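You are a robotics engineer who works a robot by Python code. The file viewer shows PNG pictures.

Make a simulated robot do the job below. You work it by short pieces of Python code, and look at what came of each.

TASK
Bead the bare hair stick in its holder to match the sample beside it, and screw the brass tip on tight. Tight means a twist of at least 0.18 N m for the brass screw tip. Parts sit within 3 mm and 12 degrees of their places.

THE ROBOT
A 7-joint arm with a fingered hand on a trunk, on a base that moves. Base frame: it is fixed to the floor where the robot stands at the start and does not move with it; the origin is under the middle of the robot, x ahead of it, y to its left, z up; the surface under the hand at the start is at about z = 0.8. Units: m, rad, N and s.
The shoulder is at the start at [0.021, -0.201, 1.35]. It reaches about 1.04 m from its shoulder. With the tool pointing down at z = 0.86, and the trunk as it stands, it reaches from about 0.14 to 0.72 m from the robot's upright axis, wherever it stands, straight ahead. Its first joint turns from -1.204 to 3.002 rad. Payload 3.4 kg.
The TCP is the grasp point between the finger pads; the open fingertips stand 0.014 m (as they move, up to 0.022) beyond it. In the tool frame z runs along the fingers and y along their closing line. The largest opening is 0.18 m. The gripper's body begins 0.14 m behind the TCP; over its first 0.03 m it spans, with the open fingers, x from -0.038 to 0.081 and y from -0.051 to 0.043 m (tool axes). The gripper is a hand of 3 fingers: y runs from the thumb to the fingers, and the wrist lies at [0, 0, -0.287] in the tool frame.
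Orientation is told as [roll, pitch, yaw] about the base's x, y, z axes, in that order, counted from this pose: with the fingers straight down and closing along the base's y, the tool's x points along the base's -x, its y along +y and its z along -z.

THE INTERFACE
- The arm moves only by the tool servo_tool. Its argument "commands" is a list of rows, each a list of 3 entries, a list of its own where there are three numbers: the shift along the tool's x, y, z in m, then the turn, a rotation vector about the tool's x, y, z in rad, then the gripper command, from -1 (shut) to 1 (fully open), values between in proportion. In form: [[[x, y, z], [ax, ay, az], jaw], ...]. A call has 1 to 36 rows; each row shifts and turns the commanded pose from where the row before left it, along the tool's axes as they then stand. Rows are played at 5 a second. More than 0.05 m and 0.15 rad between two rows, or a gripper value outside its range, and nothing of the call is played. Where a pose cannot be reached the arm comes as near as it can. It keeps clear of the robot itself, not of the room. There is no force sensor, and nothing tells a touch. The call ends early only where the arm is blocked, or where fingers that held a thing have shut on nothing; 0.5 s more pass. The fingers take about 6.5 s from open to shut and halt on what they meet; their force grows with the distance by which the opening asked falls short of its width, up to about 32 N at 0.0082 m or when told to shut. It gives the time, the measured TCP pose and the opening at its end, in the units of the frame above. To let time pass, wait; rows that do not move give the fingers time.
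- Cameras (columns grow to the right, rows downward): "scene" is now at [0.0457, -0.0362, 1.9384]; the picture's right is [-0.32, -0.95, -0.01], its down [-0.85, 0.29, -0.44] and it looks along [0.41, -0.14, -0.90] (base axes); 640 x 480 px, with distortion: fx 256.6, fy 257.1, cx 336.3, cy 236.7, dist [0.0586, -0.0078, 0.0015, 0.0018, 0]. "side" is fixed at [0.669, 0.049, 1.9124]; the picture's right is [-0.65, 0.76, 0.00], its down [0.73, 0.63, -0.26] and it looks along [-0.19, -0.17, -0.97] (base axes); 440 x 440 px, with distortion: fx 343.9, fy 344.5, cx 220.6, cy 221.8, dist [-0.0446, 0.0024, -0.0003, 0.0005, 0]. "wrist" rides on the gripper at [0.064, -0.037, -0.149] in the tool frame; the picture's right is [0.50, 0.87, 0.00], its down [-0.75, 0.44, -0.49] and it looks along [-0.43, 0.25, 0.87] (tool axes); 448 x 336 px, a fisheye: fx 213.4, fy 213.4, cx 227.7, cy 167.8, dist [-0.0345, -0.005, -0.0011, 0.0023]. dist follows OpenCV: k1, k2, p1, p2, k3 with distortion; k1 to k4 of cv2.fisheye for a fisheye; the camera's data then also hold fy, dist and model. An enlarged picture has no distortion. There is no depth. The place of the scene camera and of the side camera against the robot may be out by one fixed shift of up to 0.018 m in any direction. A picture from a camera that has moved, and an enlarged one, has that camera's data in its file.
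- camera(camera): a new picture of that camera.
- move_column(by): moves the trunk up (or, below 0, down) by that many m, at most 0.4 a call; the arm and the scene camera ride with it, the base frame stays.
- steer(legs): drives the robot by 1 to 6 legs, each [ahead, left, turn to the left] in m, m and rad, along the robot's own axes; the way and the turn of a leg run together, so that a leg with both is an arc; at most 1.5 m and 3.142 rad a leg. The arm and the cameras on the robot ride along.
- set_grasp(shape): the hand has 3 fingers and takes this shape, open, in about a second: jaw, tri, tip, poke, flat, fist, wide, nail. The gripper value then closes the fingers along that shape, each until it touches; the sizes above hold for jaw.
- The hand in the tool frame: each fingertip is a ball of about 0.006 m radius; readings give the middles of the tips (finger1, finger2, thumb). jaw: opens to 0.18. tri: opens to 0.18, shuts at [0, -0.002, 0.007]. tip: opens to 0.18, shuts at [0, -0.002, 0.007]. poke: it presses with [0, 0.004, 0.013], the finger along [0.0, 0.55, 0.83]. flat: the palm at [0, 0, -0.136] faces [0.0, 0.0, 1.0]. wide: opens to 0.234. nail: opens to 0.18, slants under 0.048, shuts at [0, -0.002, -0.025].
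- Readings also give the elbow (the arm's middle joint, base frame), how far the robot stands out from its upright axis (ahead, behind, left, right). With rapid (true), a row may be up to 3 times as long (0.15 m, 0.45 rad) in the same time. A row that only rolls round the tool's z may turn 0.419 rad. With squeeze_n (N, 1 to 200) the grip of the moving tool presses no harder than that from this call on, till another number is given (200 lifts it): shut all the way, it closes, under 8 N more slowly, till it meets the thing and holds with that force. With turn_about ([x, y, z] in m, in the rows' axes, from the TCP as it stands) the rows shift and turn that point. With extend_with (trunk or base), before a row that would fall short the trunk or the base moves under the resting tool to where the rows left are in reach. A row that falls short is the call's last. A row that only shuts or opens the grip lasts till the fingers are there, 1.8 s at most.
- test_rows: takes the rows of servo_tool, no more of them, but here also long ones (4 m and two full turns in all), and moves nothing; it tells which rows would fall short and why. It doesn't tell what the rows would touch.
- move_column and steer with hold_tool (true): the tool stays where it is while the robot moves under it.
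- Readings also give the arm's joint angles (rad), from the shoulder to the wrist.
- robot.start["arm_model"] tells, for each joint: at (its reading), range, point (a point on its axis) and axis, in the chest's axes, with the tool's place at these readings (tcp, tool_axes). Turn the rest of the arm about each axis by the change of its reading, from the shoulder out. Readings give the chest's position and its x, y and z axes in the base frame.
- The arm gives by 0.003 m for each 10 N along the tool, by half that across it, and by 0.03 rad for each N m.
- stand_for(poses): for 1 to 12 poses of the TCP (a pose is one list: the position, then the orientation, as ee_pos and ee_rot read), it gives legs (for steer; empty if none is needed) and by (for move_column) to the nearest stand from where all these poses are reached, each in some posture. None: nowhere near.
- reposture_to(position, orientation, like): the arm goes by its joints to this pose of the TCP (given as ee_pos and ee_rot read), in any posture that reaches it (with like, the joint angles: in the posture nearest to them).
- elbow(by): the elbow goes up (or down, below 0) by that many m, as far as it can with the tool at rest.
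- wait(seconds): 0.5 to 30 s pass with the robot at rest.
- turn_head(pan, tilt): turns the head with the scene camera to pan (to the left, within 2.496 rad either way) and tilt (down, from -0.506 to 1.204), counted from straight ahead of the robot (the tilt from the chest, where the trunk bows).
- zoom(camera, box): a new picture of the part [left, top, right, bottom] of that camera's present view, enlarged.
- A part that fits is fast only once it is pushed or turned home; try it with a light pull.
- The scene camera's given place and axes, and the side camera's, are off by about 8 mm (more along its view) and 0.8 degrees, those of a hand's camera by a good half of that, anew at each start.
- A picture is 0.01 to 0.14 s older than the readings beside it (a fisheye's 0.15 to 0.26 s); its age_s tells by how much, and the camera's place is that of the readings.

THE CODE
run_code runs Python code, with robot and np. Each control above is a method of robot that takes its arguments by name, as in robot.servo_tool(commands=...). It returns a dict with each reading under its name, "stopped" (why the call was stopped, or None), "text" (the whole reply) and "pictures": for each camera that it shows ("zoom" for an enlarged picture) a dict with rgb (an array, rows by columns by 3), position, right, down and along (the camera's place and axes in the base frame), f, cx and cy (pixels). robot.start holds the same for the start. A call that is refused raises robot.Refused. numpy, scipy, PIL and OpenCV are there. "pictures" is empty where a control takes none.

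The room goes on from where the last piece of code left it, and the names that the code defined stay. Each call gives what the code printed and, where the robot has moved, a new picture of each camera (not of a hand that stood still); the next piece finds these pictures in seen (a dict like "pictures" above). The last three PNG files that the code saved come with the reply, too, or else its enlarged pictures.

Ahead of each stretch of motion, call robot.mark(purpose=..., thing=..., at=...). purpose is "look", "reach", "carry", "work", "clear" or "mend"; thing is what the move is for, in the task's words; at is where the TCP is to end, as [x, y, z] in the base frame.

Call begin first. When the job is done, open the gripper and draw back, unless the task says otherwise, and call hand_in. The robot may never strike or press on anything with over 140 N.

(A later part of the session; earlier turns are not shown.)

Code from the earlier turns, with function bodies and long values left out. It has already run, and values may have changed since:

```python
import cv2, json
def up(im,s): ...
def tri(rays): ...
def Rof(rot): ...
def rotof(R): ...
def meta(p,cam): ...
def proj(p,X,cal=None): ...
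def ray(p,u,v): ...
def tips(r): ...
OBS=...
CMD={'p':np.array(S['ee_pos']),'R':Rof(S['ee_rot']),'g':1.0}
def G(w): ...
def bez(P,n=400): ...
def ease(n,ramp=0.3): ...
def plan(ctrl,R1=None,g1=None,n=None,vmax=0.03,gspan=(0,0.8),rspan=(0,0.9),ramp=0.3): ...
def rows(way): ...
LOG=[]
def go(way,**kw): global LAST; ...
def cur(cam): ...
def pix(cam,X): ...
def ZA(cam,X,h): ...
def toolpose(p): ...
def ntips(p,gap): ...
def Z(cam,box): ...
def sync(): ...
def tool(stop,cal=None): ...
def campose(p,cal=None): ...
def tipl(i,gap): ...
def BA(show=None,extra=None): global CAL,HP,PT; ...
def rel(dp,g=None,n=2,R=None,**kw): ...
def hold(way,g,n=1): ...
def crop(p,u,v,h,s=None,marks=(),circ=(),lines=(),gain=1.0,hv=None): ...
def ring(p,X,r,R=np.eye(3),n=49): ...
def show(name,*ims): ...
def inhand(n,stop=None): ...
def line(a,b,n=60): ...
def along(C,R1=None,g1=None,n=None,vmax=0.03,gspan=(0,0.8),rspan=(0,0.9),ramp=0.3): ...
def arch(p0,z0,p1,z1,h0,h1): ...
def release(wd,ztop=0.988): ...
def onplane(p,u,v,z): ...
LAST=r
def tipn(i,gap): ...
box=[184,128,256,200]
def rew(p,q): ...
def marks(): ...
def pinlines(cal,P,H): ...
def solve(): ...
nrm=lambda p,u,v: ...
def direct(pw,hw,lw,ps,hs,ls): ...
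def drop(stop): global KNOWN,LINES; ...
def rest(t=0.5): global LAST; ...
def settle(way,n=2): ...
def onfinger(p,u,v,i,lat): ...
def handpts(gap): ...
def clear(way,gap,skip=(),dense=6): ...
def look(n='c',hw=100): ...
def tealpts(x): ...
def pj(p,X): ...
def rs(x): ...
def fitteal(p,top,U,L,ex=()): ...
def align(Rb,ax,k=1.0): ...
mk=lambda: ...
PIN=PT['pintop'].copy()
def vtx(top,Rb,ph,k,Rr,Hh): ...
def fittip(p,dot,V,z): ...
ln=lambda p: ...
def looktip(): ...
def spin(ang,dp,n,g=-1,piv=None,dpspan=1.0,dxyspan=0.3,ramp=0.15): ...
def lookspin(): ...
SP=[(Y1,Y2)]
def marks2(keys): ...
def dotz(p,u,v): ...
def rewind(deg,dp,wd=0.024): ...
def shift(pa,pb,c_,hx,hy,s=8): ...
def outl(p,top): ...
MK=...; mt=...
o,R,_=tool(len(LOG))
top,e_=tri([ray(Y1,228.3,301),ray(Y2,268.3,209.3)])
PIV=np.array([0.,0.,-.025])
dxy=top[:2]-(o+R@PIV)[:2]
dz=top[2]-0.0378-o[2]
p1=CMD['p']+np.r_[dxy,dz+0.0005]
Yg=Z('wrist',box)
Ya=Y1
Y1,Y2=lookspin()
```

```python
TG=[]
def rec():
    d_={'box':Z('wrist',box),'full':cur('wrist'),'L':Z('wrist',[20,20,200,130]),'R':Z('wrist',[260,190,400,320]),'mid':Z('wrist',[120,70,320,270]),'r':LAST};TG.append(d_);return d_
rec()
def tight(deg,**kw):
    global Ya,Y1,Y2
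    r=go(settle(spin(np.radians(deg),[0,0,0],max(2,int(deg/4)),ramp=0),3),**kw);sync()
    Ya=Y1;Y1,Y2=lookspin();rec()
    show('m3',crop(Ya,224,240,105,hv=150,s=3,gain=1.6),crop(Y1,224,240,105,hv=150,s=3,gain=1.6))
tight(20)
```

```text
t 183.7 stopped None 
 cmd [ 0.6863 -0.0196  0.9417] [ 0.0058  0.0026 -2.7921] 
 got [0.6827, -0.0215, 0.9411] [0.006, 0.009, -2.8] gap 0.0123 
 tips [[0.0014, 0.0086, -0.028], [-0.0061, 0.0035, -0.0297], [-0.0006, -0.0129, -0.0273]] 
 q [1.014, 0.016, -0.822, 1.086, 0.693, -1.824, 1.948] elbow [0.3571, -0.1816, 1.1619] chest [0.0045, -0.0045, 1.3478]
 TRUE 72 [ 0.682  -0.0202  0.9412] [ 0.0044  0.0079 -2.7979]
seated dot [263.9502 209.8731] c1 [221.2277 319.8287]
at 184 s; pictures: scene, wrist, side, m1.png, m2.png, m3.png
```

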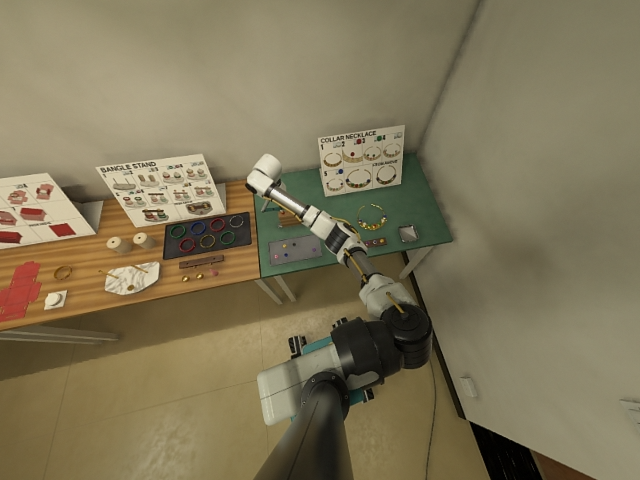

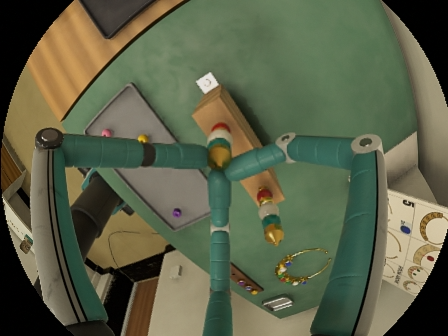

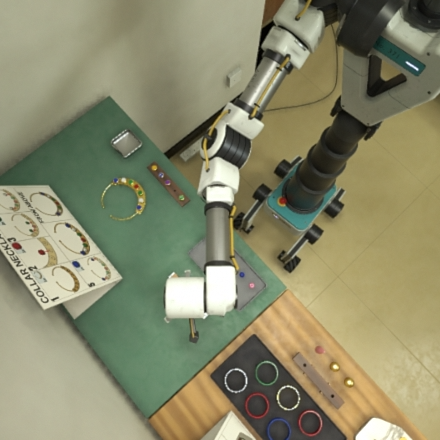

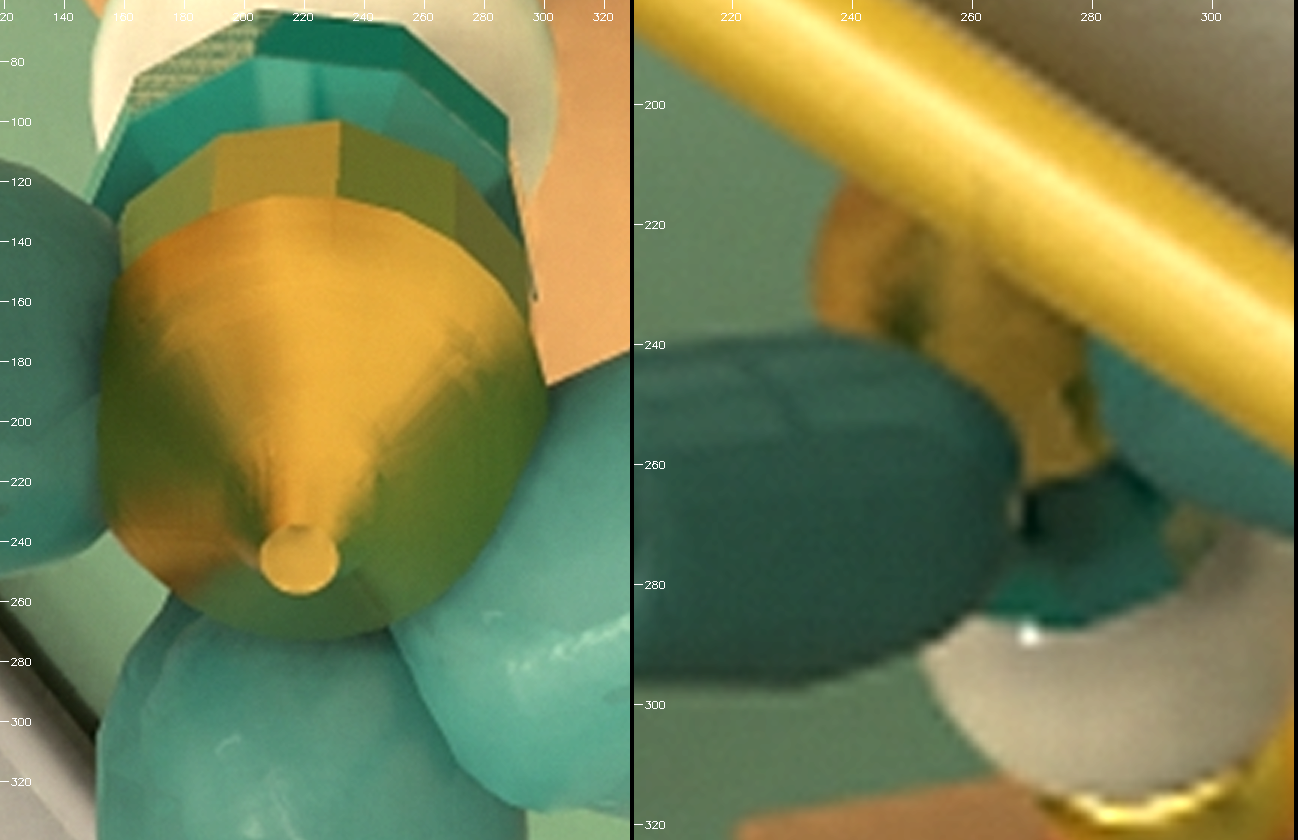

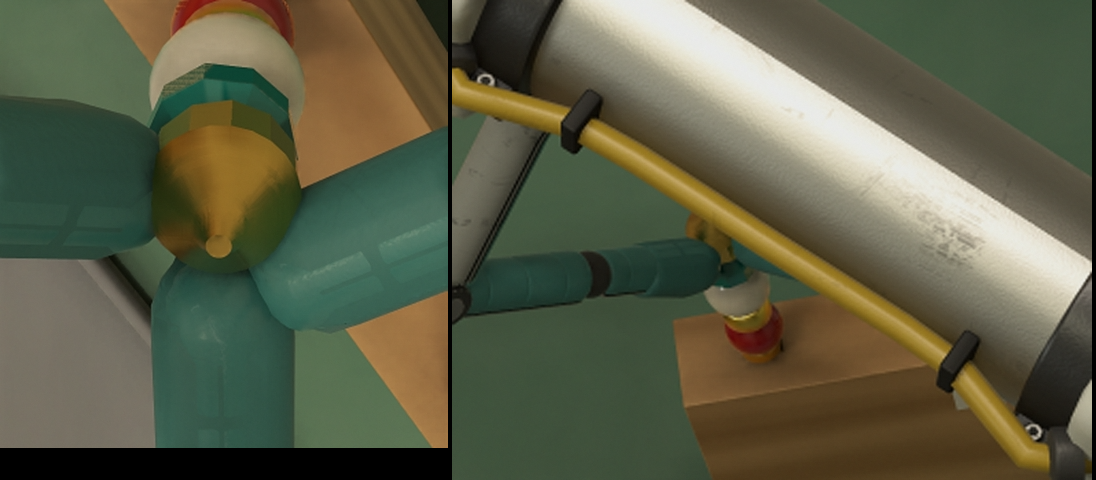

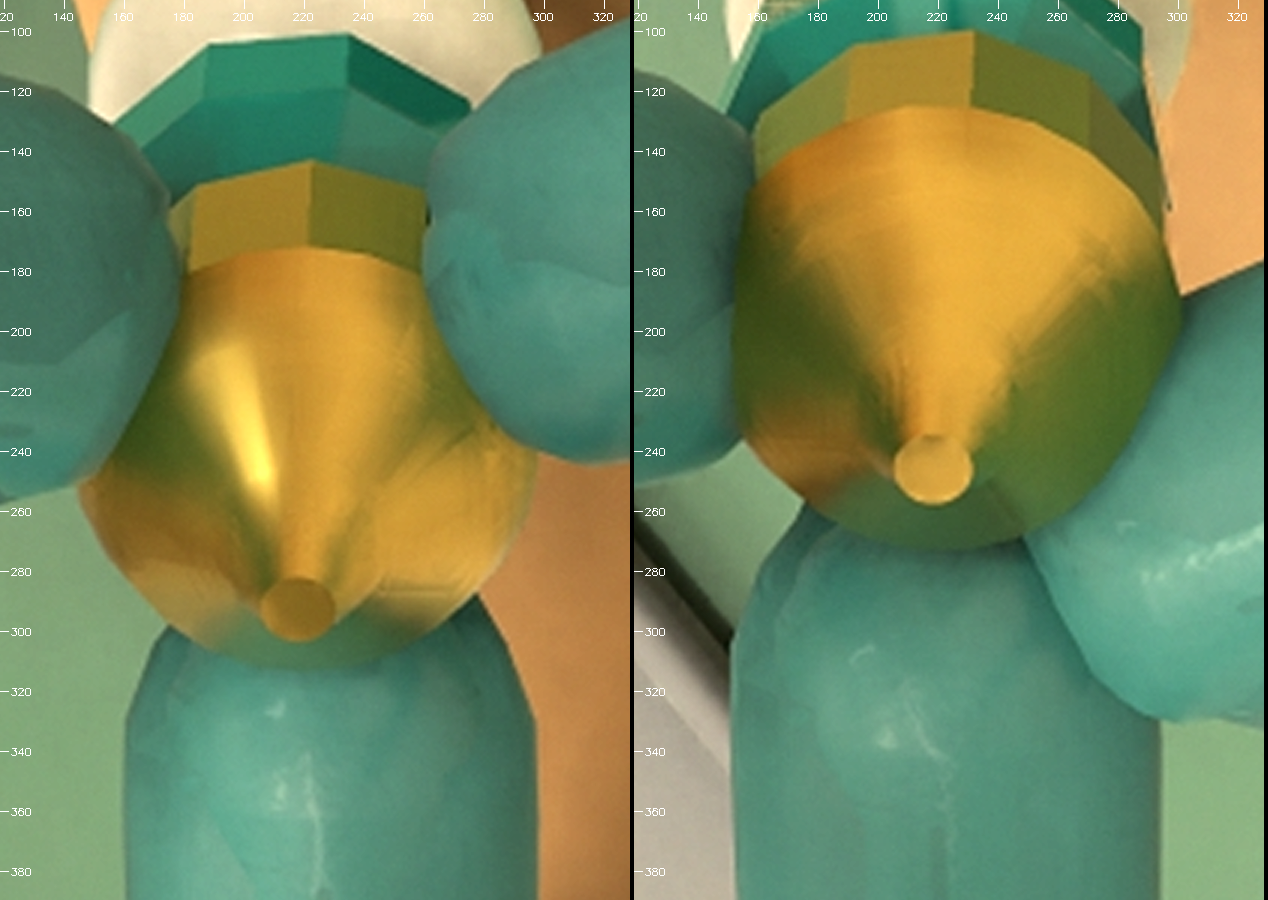

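```python
robot.mark(purpose='mend',thing='brass tip',at=[PIN[0],PIN[1],0.9417])
r=go([(CMD['p'],CMD['R'],G(0.024))]*3);sync()
Ya=Y1;Y1,Y2=lookspin();rec();MK=marks2(['sampletop','c1','c4'])
```

```text
t 185.4 stopped None 
 cmd [ 0.682  -0.0202  0.9412] [ 0.0044  0.0079 -2.7979] 
 got [0.6857, -0.0192, 0.9412] [0.005, 0.006, -2.795] gap 0.0219 
 tips [[0.0074, 0.0124, -0.028], [-0.0108, 0.0068, -0.0305], [0.0005, -0.0162, -0.0266]] 
 q [1.023, 0.01, -0.824, 1.07, 0.696, -1.822, 1.943] elbow [0.3604, -0.1795, 1.1649] chest [0.0067, -0.0022, 1.3495]
 TRUE 73 [ 0.6864 -0.0182  0.9411] [ 0.0043  0.0054 -2.794 ]
seated dot [268.3917 210.6652] c1 [224.9125 320.3723]
sampletop [202.5945 200.7277]
c1 [228.9174 239.3206]
c4 [238.9799 238.5537]
at 185 s; pictures: scene, wrist, side, m1.png, m2.png, m3.png
```

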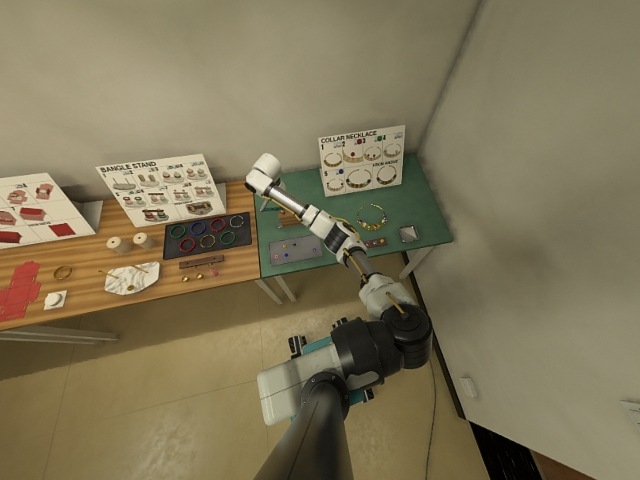

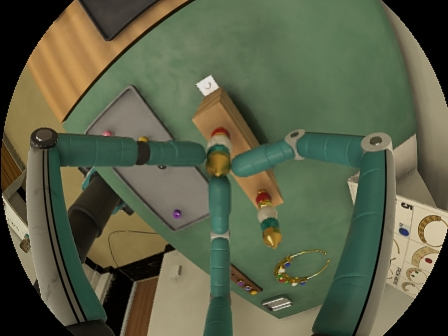

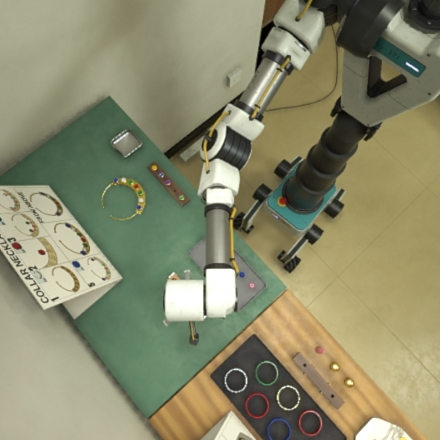

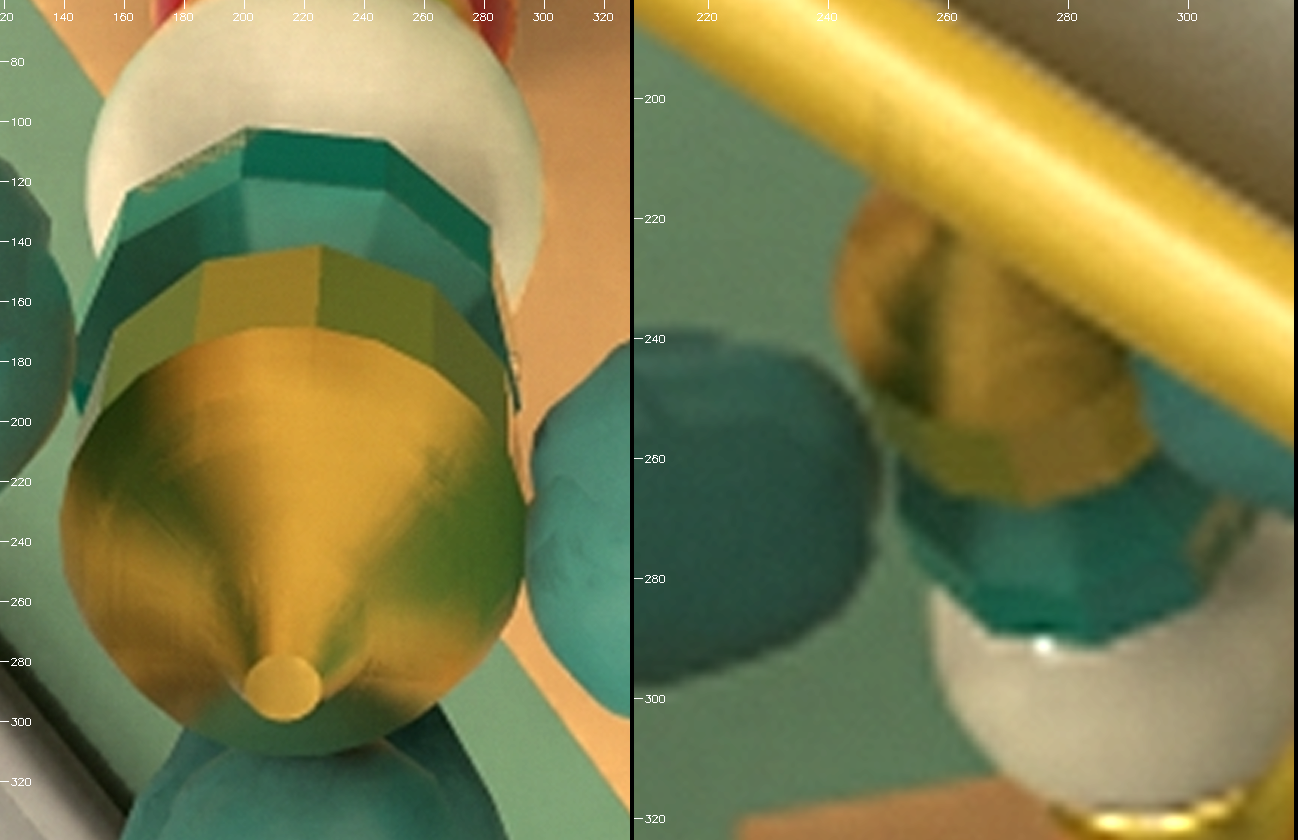

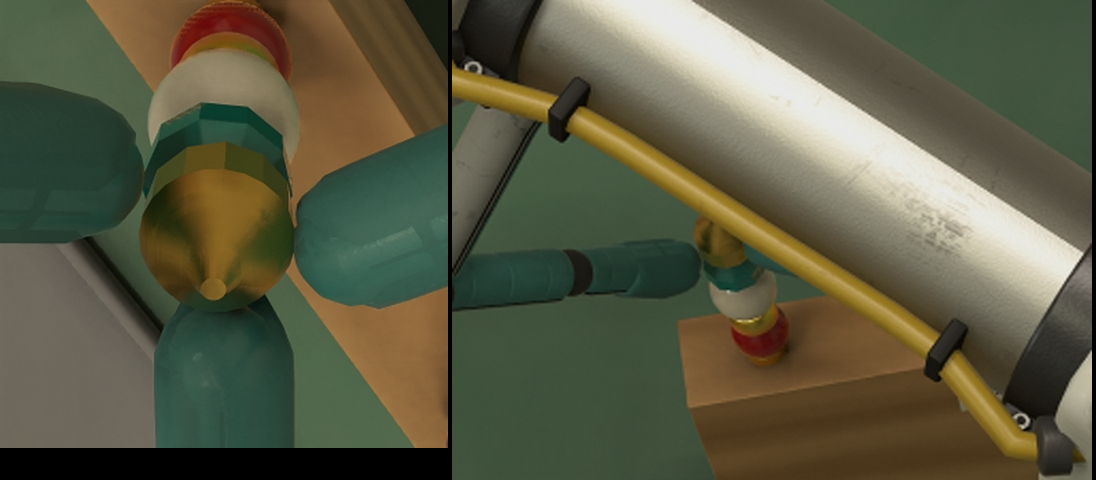

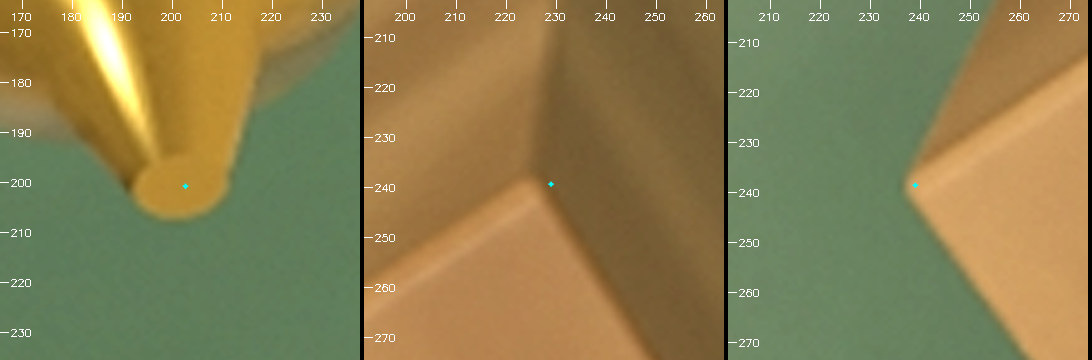

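```python
byst={a_['stop']:a_ for a_,b_ in SP}
dots={67:(228.3,301),69:(223.7,295),70:(219.5,291.3),71:(218,292.5),72:(218.5,246),73:(213,288.7)}
def unwrap(p,dot):
    o,R,_=tool(p['stop']);c_,d_=ray(p,*dot);c_=R.T@(c_-o);d_=R.T@d_;t=c_+d_*(-.0375-c_[2])/d_[2]
    rr=np.linspace(.0015,.008,60);zz=np.interp(rr,[.0012,.002,.0045,.007,.008],[0,.002,.0045,.0072,.0098])
    an=np.radians(np.arange(-180,180,0.5)-30)
    X=t+np.stack([rr[:,None]*np.cos(an),rr[:,None]*np.sin(an),zz[:,None]+0*an],-1)
    oc,Rc=campose(p);x=(o+X@R.T-oc)@Rc
    g=cv2.cvtColor(p['rgb'],cv2.COLOR_RGB2GRAY).astype(np.float32);g=np.log(g+5);h=cv2.GaussianBlur(g,(0,0),.7)-cv2.GaussianBlur(g,(0,0),3)
    return cv2.remap(h,(p['cx']+p['f']*x[...,0]/x[...,2]).astype(np.float32),(p['cy']+p['f']*x[...,1]/x[...,2]).astype(np.float32),cv2.INTER_CUBIC)
UW={s:unwrap(byst[s],dots[s]) for s in dots}
def relrot(A,B):
    A=np.clip(A[10:52],-.03,.03);B=np.clip(B[10:52],-.03,.03);A=A-A.mean(1,keepdims=True);B=B-B.mean(1,keepdims=True)
    cc=np.array([(np.roll(A,k,1)*B).sum() for k in range(-360,360)])/np.sqrt((A*A).sum()*(B*B).sum())
    pk=[i for i in np.argsort(-cc) if cc[i]>=cc[max(0,i-8):i+9].max()][:3];return [((i-360)/2,round(float(cc[i]),2)) for i in map(int,pk)]
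ks=list(dots)
for s0,s1 in list(zip(ks,ks[1:]))+[(71,73),(67,73)]: print(s0,s1,relrot(UW[s0],UW[s1]))
im=np.vstack([np.pad(np.clip(128+UW[s]*2200,0,255),((0,3),(0,0))) for s in ks]).astype(np.uint8)
show('m1',cv2.cvtColor(cv2.resize(im,None,fx=2,fy=2),cv2.COLOR_GRAY2RGB))
```

```text
67 69 [(-5.0, 0.09), (57.0, 0.09), (-151.0, 0.08)]
69 70 [(-3.0, 0.38), (98.0, 0.08), (-111.0, 0.07)]
70 71 [(-4.5, 0.57), (-96.5, 0.17), (-49.5, 0.1)]
71 72 [(-11.0, 0.12), (-58.5, 0.1), (19.5, 0.1)]
72 73 [(-0.5, 0.29), (-9.5, 0.25), (-30.0, 0.13)]
71 73 [(5.5, 0.19), (57.0, 0.12), (97.5, 0.07)]
67 73 [(-4.0, 0.3), (17.5, 0.07), (-44.0, 0.07)]
at 185 s; pictures: m1.png
```

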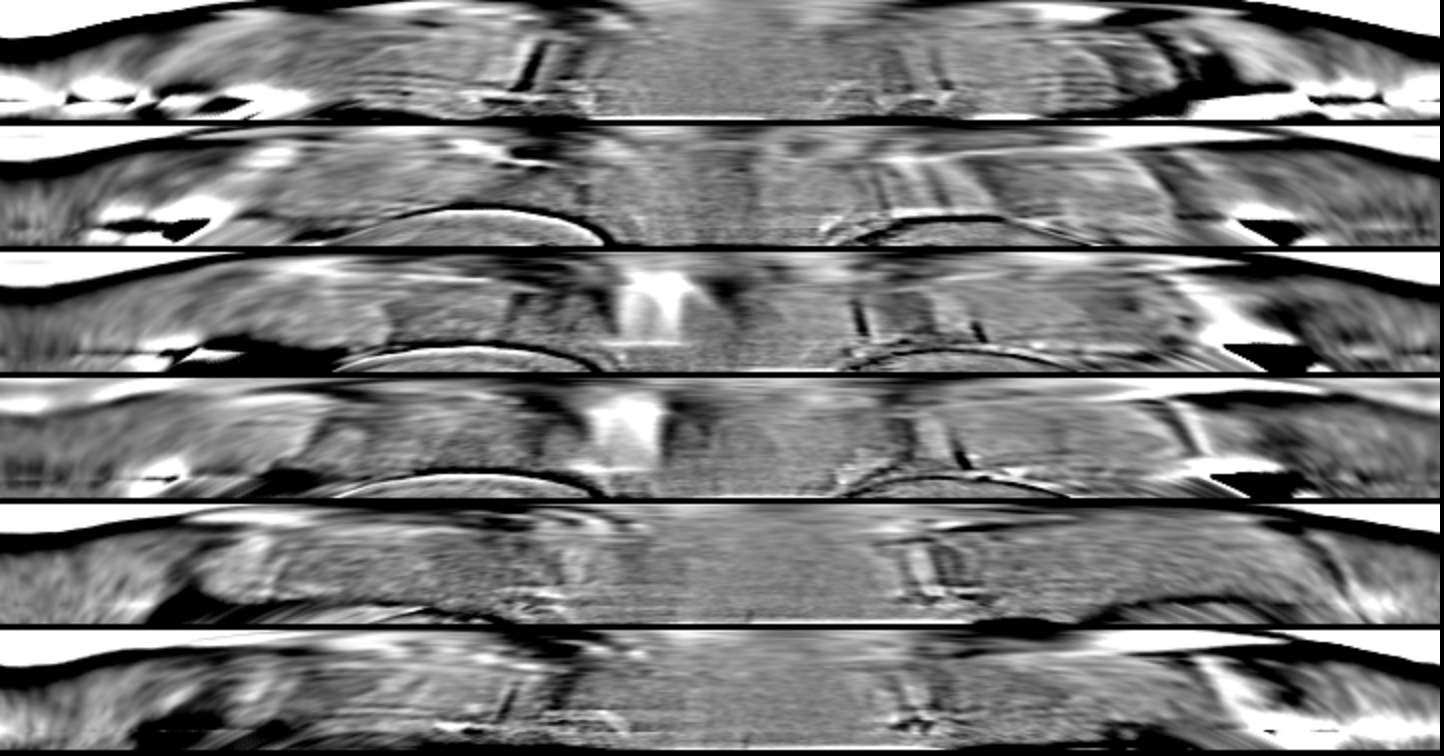

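```python
rest(1.0);sync();print(LAST['text'])
for cm,rr in LOG[-7:]: print(rr['time'],rr['finger_gap'],rr['fingertips'])
print(LOG[-3][1]['text'])
Y1,Y2=lookspin()
```

```text
186.4 [0.6855, -0.0194, 0.9411] [0.005, 0.006, -2.795] 0.0218
 TRUE 74 [ 0.6863 -0.0185  0.941 ] [ 0.0044  0.0053 -2.7941]
time: 186.4
ee_pos: [0.6855, -0.0194, 0.9411]
ee_rot: [0.005, 0.006, -2.795]
finger_gap: 0.0218
shape: nail
fingertips: [[0.0074, 0.0124, -0.028], [-0.0098, 0.0059, -0.0298], [0.0005, -0.0162, -0.0266]]
joint angles: [1.023, 0.01, -0.824, 1.072, 0.696, -1.822, 1.941]
elbow: [0.3604, -0.1795, 1.1649]
trunk travel left (down, up): [-0.455, 0.088]
robot x, y, heading: [0.0013, -0.0005, 0.001]
stands out: [0.773, 0.255, 0.236, 0.276]
chest position: [0.0066, -0.0022, 1.3495]
chest axes: [[1.0, 0.0, -0.0077], [0.0, 1.0, 0.002], [0.0077, -0.002, 1.0]]
head pan, tilt: [-0.328, 1.117]
172.1 0.0145 [[0.012, 0.0059, -0.0255], [-0.0099, 0.0061, -0.0266], [-0.0003, -0.0111, -0.0267]]
176.6 0.0134 [[0.0099, 0.0069, -0.0264], [-0.0106, 0.0064, -0.026], [-0.0003, -0.0111, -0.0267]]
180.3 0.0142 [[0.0105, 0.0062, -0.0258], [-0.0096, 0.0058, -0.0266], [-0.0012, -0.0123, -0.027]]
181.8 0.0142 [[0.0105, 0.0054, -0.0263], [-0.0096, 0.0058, -0.0266], [-0.0012, -0.0123, -0.027]]
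183.7 0.0123 [[0.0014, 0.0086, -0.028], [-0.0061, 0.0035, -0.0297], [-0.0006, -0.0129, -0.0273]]
185.4 0.0219 [[0.0074, 0.0124, -0.028], [-0.0108, 0.0068, -0.0305], [0.0005, -0.0162, -0.0266]]
186.4 0.0218 [[0.0074, 0.0124, -0.028], [-0.0098, 0.0059, -0.0298], [0.0005, -0.0162, -0.0266]]
time: 183.7
ee_pos: [0.6827, -0.0215, 0.9411]
ee_rot: [0.006, 0.009, -2.8]
finger_gap: 0.0123
shape: nail
fingertips: [[0.0014, 0.0086, -0.028], [-0.0061, 0.0035, -0.0297], [-0.0006, -0.0129, -0.0273]]
joint angles: [1.014, 0.016, -0.822, 1.086, 0.693, -1.824, 1.948]
elbow: [0.3571, -0.1816, 1.1619]
joints allow a turn about the tool's z of: [1.396, -5.061]
trunk travel left (down, up): [-0.455, 0.088]
robot x, y, heading: [0.0012, -0.0005, 0.001]
stands out: [0.766, 0.255, 0.236, 0.278]
chest position: [0.0045, -0.0045, 1.3478]
chest axes: [[1.0, 0.0, -0.0063], [0.0001, 1.0, 0.0033], [0.0063, -0.0033, 1.0]]
head pan, tilt: [-0.328, 1.117]
seated dot [268.4653 210.6037] c1 [224.97   320.3286]
at 186 s; pictures: scene, wrist, side, m1.png, m2.png
```

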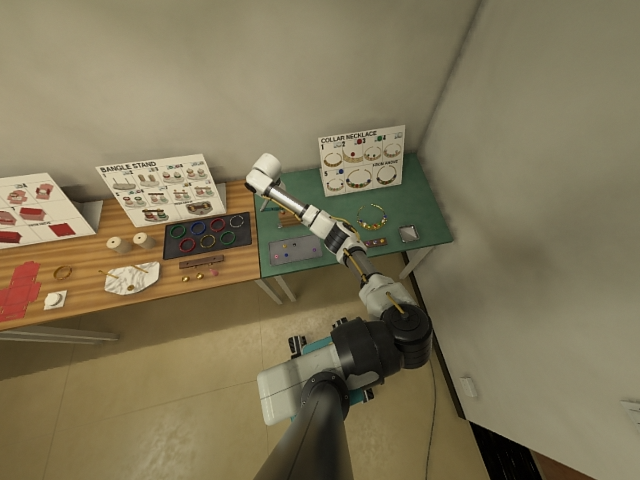

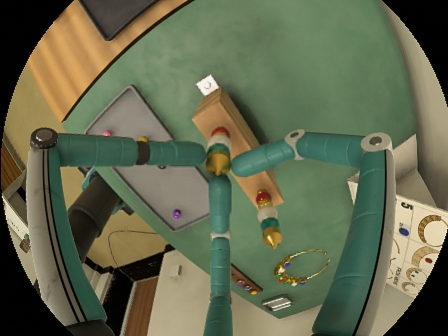

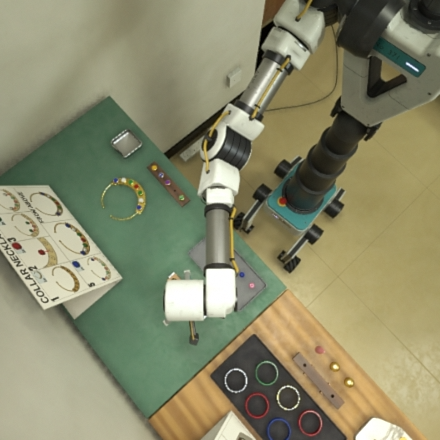

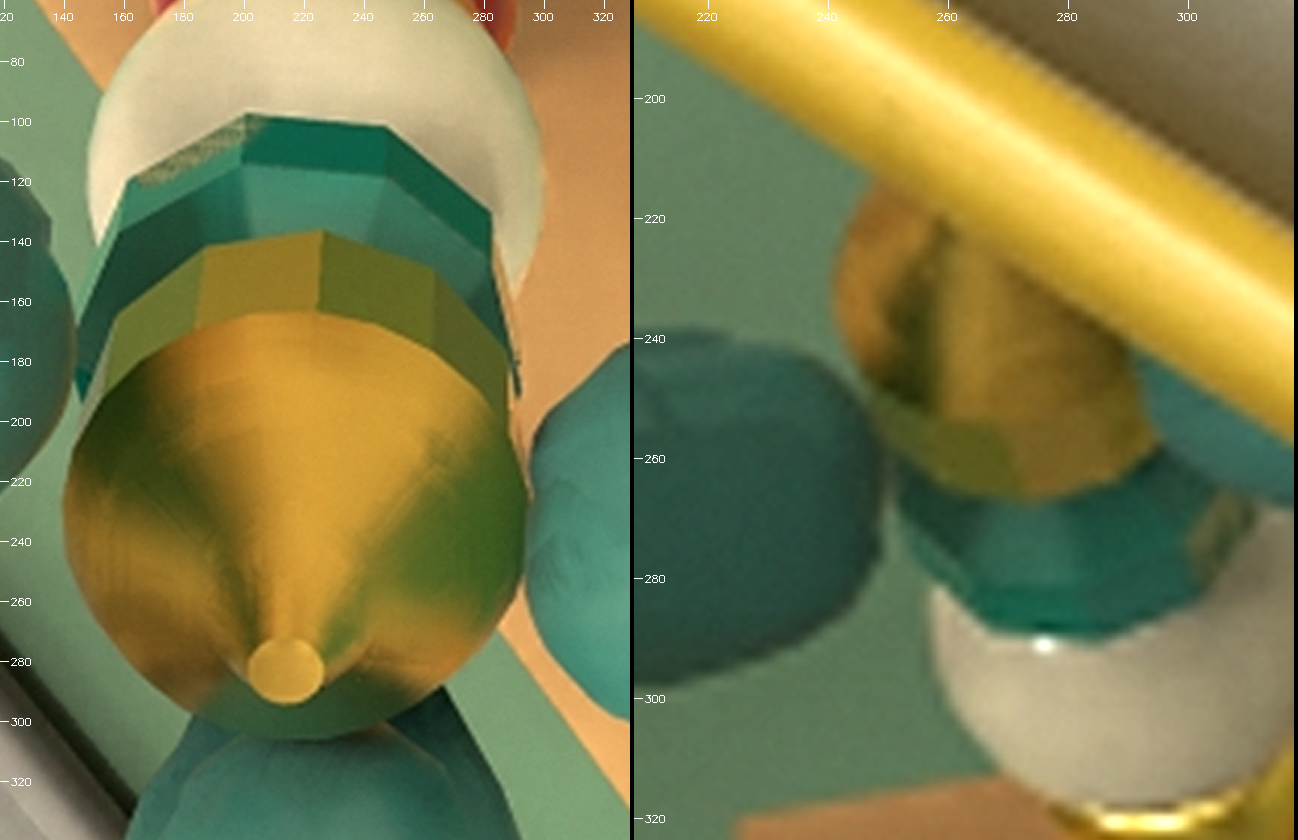

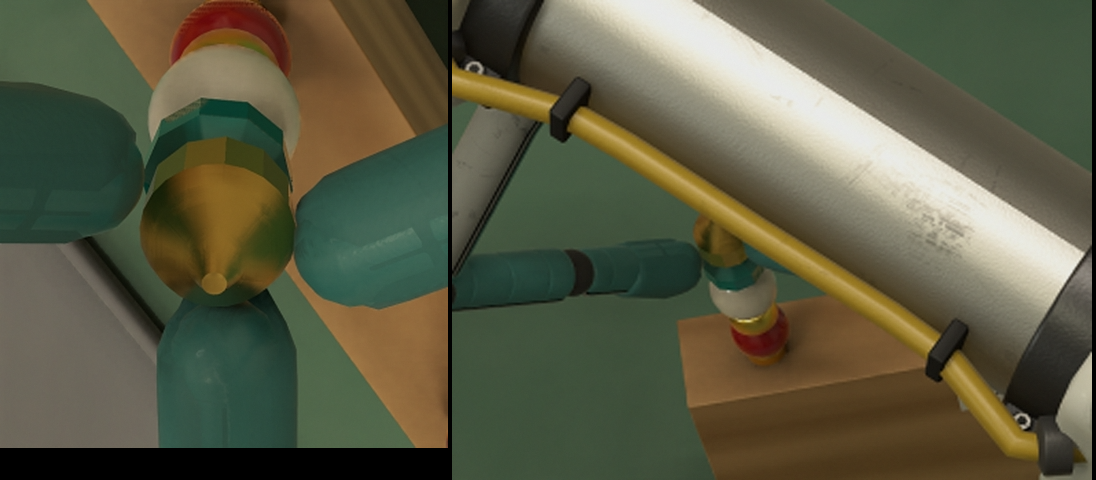

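```python
robot.mark(purpose='mend',thing='brass tip',at=[PIN[0],PIN[1],0.973])
p0=CMD['p'].copy()
r=go([(p0,CMD['R'],G(0.034))]*2);sync();Y1,Y2=lookspin()
```

```text
t 187.3 stopped None 
 cmd [ 0.6863 -0.0185  0.941 ] [ 0.0044  0.0053 -2.7941] 
 got [0.6856, -0.0193, 0.9411] [0.005, 0.006, -2.795] gap 0.0333 
 tips [[0.0195, 0.0114, -0.0254], [-0.0201, 0.0116, -0.0245], [-0.0006, -0.0229, -0.0241]] 
 q [1.023, 0.01, -0.824, 1.07, 0.696, -1.822, 1.941] elbow [0.3604, -0.1795, 1.1649] chest [0.0067, -0.0021, 1.3495]
 TRUE 75 [ 0.6863 -0.0184  0.941 ] [ 0.0045  0.0052 -2.7941]
seated dot [268.9092 210.7958] c1 [225.3866 320.5115]
at 187 s; pictures: scene, wrist, side, m1.png, m2.png
```

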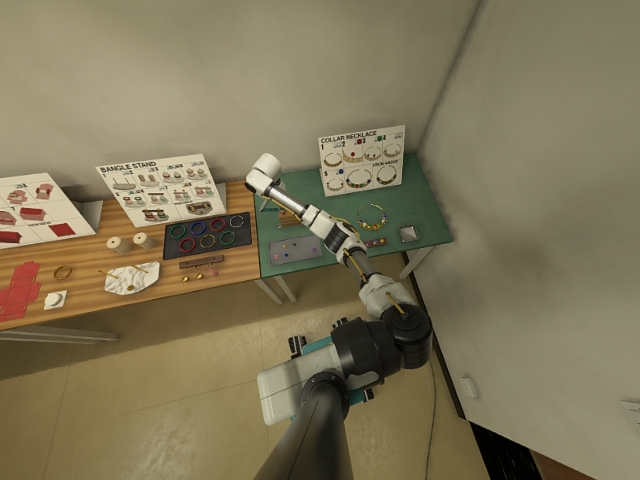

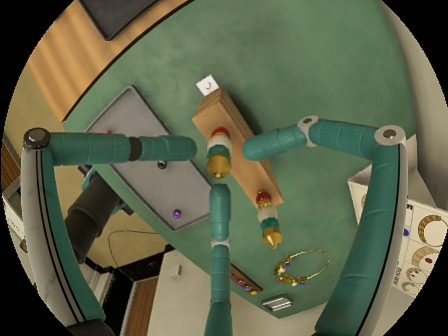

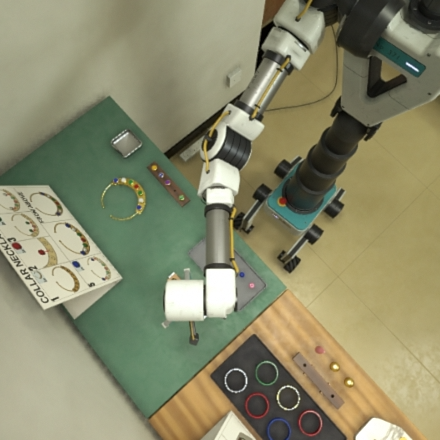

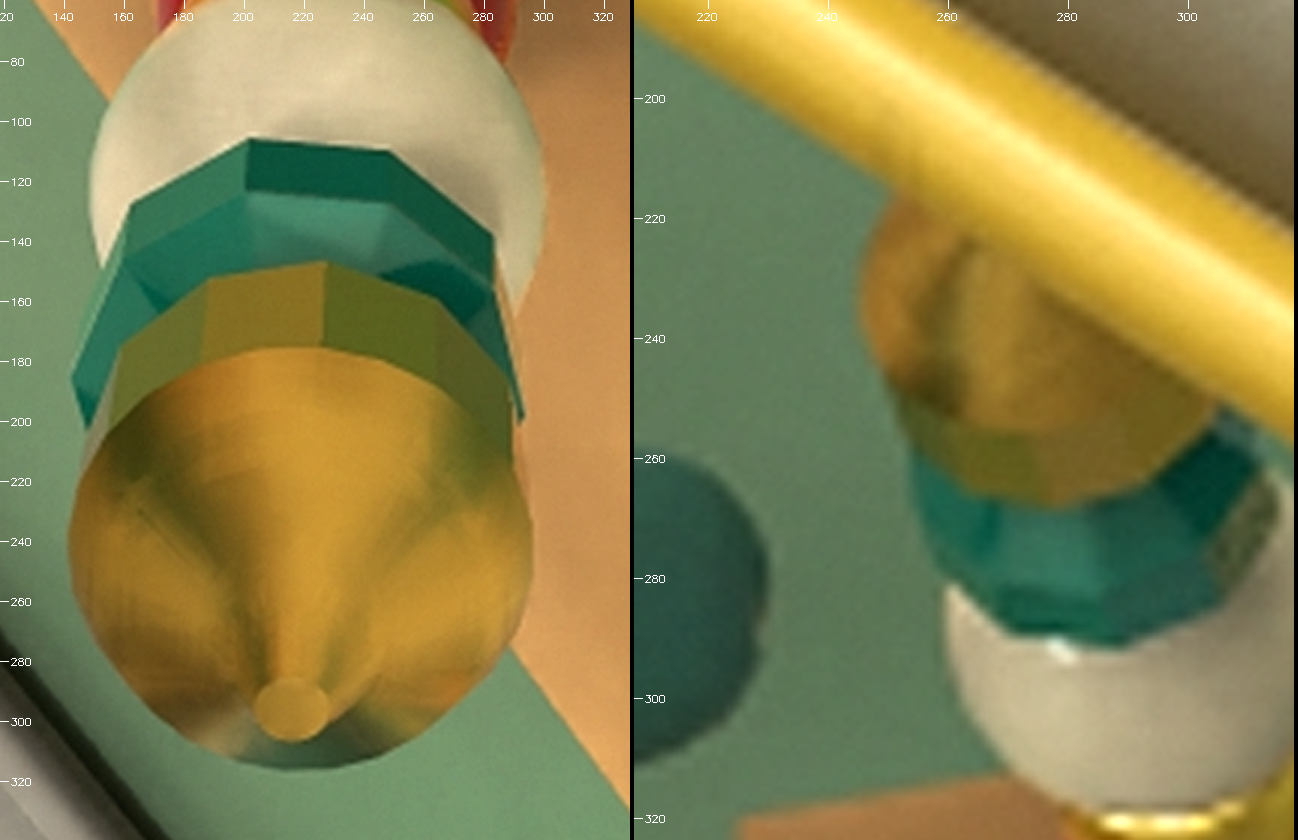

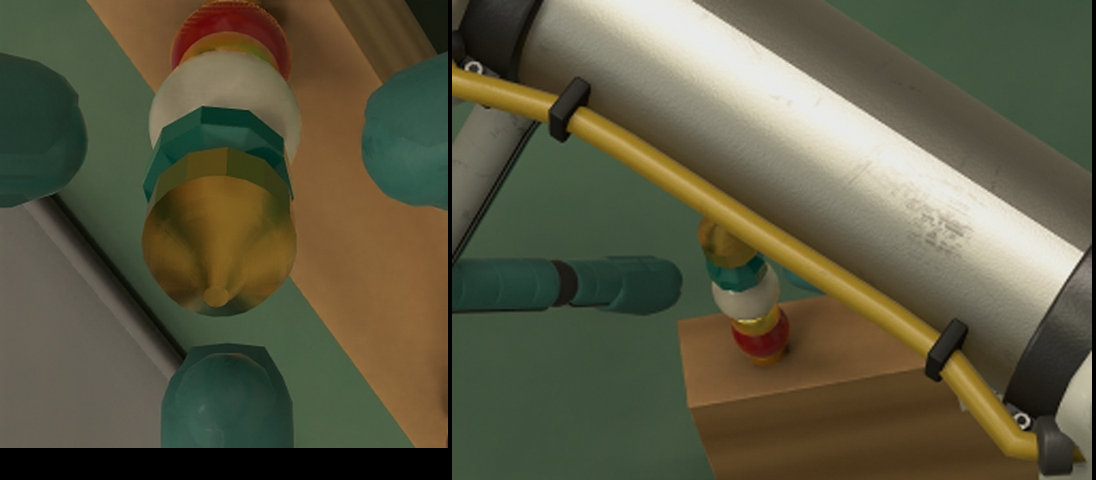

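```python
import inspect
print(CMD)
print(LAST['text'])
Y=lookspin()
```

```text
{'p': array([ 0.6863, -0.0184,  0.941 ]), 'R': array([[ 0.9402,  0.3405,  0.0064],
       [ 0.3406, -0.9402, -0.0025],
       [ 0.0052,  0.0045, -1.    ]]), 'g': -0.6222222222222222}
time: 187.3
ee_pos: [0.6856, -0.0193, 0.9411]
ee_rot: [0.005, 0.006, -2.795]
finger_gap: 0.0333
shape: nail
fingertips: [[0.0195, 0.0114, -0.0254], [-0.0201, 0.0116, -0.0245], [-0.0006, -0.0229, -0.0241]]
joint angles: [1.023, 0.01, -0.824, 1.07, 0.696, -1.822, 1.941]
elbow: [0.3604, -0.1795, 1.1649]
joints allow a turn about the tool's z of: [1.396, -5.061]
trunk travel left (down, up): [-0.455, 0.088]
robot x, y, heading: [0.0013, -0.0005, 0.001]
stands out: [0.779, 0.255, 0.236, 0.276]
chest position: [0.0067, -0.0021, 1.3495]
chest axes: [[1.0, 0.0, -0.0077], [0.0, 1.0, 0.002], [0.0077, -0.002, 1.0]]
head pan, tilt: [-0.328, 1.117]
seated dot [268.9092 210.7958] c1 [225.3866 320.5115]
at 187 s; pictures: m1.png, m2.png
```

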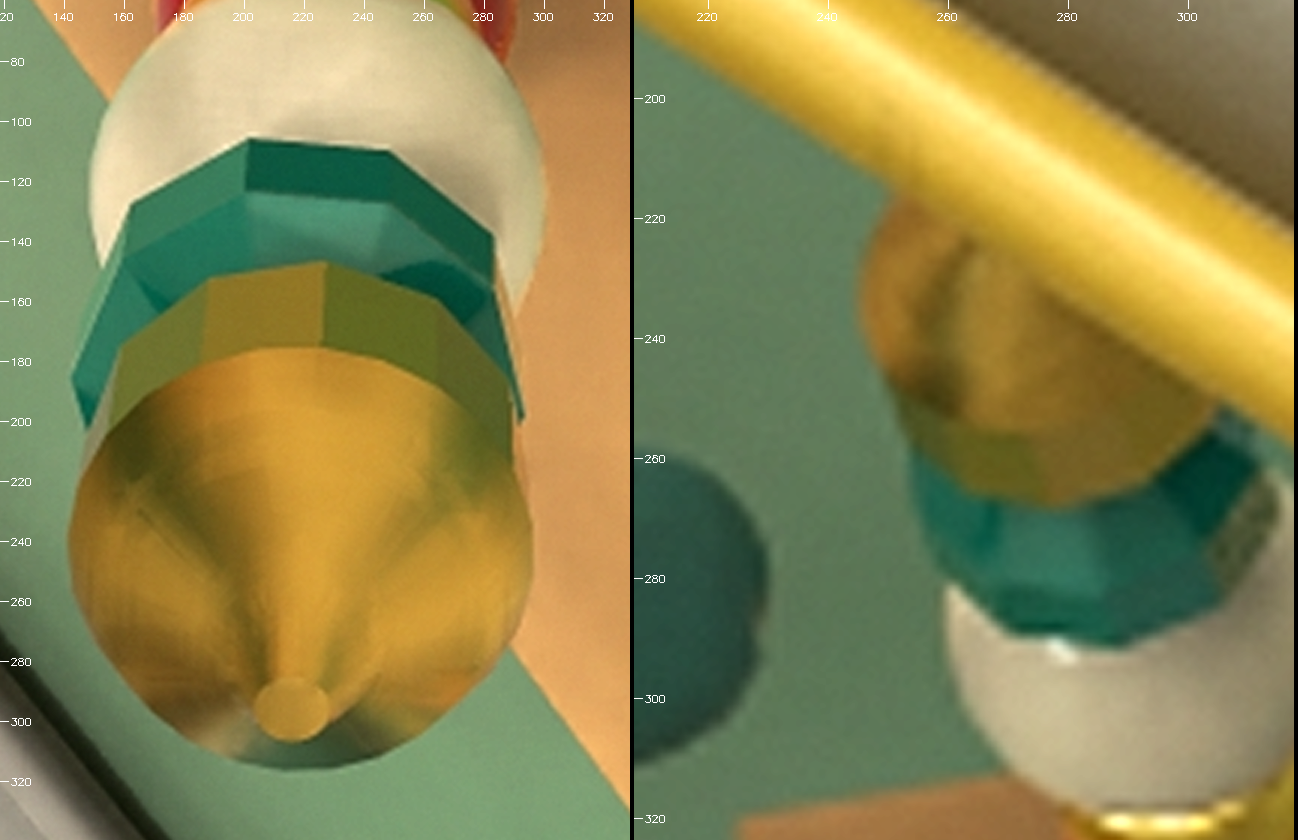

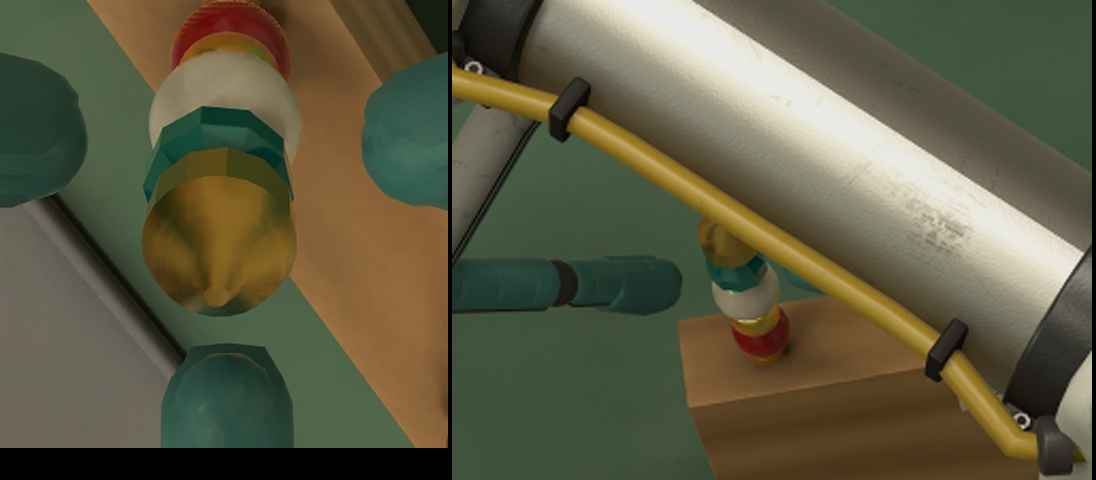

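```python
robot.mark(purpose='mend',thing='brass tip',at=[0.686,-0.0185,0.974])
r=go(rel([0,0,0.033],n=4))
r=robot.set_grasp(shape='tri');LAST=r;LOG.append(({},r));CMD['g']=1.0
print(r['text'])
```

```text
t 188.6 stopped None 
 cmd [ 0.6863 -0.0184  0.974 ] [ 0.0045  0.0052 -2.7941] 
 got [0.6869, -0.0199, 0.9763] [0.005, 0.006, -2.795] gap 0.0336 
 tips [[0.0199, 0.0113, -0.0242], [-0.0201, 0.0116, -0.0245], [-0.0006, -0.0229, -0.0241]] 
 q [1.054, 0.009, -0.796, 1.103, 0.705, -1.887, 1.951] elbow [0.368, -0.1781, 1.1773] chest [0.0067, -0.0021, 1.3495]
time: 189.5
ee_pos: [0.687, -0.0197, 0.9764]
ee_rot: [0.005, 0.006, -2.795]
finger_gap: 0.1788
shape: tri
fingertips: [[0.083, 0.048, 0.0072], [-0.0824, 0.0484, 0.007], [-0.0006, -0.0946, 0.0082]]
joint angles: [1.054, 0.009, -0.796, 1.101, 0.705, -1.887, 1.951]
elbow: [0.368, -0.1781, 1.1773]
trunk travel left (down, up): [-0.455, 0.088]
robot x, y, heading: [0.0013, -0.0005, 0.001]
stands out: [0.79, 0.255, 0.236, 0.276]
chest position: [0.0067, -0.0021, 1.3495]
chest axes: [[1.0, 0.0, -0.0077], [0.0, 1.0, 0.002], [0.0077, -0.002, 1.0]]
head pan, tilt: [-0.328, 1.117]
at 189 s; pictures: scene, wrist, side
```

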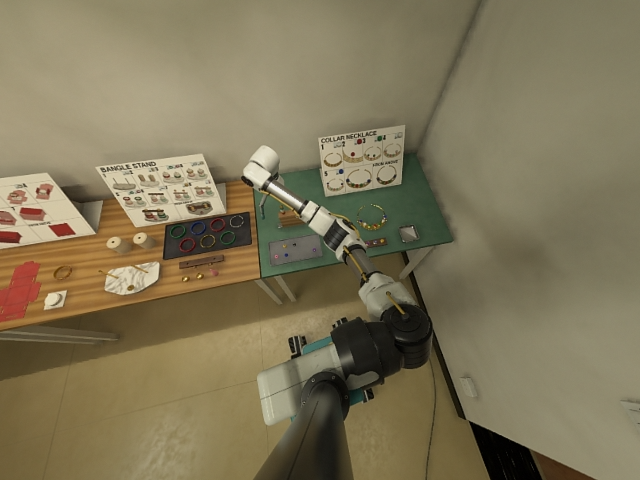

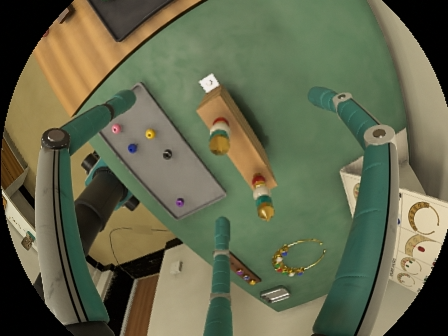

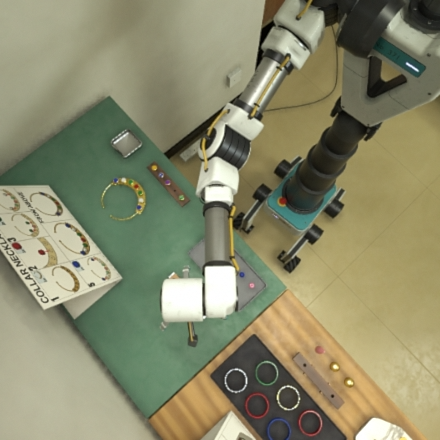

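```python
p_cmd=CMD['p'].copy()
sync()
ps=marks2(['sampletop','c1','c4','yellowh','blueh'])
box2=[184,106,256,178]
a_=Z('wrist',box2)
top=np.r_[PT['pintop'][:2],PT['sampletop'][2]]
print('top pred',proj(a_,top))
show('m1',crop(a_,224,220,105,hv=140,s=3,gain=1.6,marks=[proj(a_,top)]))
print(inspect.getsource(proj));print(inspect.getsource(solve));print({k:len(v) for k,v in OBS.items()});print(type(OBS['c1'][-1]),[type(x) for x in OBS['c1'][-1]])
```

```text
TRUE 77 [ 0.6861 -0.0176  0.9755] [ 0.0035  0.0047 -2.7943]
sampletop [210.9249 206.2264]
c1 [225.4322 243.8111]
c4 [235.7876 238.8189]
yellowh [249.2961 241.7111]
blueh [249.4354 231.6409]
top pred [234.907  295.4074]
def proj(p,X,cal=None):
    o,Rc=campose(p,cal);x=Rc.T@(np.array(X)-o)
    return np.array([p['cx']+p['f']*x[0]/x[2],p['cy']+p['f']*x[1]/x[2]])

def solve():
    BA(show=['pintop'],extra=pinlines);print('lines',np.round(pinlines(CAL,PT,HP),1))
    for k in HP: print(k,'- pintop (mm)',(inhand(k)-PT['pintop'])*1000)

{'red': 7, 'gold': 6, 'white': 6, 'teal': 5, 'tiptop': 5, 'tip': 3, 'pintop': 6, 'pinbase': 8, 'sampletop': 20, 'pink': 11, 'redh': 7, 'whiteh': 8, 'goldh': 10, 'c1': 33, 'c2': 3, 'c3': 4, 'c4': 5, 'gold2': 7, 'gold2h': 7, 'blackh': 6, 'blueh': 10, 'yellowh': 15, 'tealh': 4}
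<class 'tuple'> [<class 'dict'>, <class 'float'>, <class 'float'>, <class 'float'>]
at 189 s; pictures: m3.png, m1.png
```

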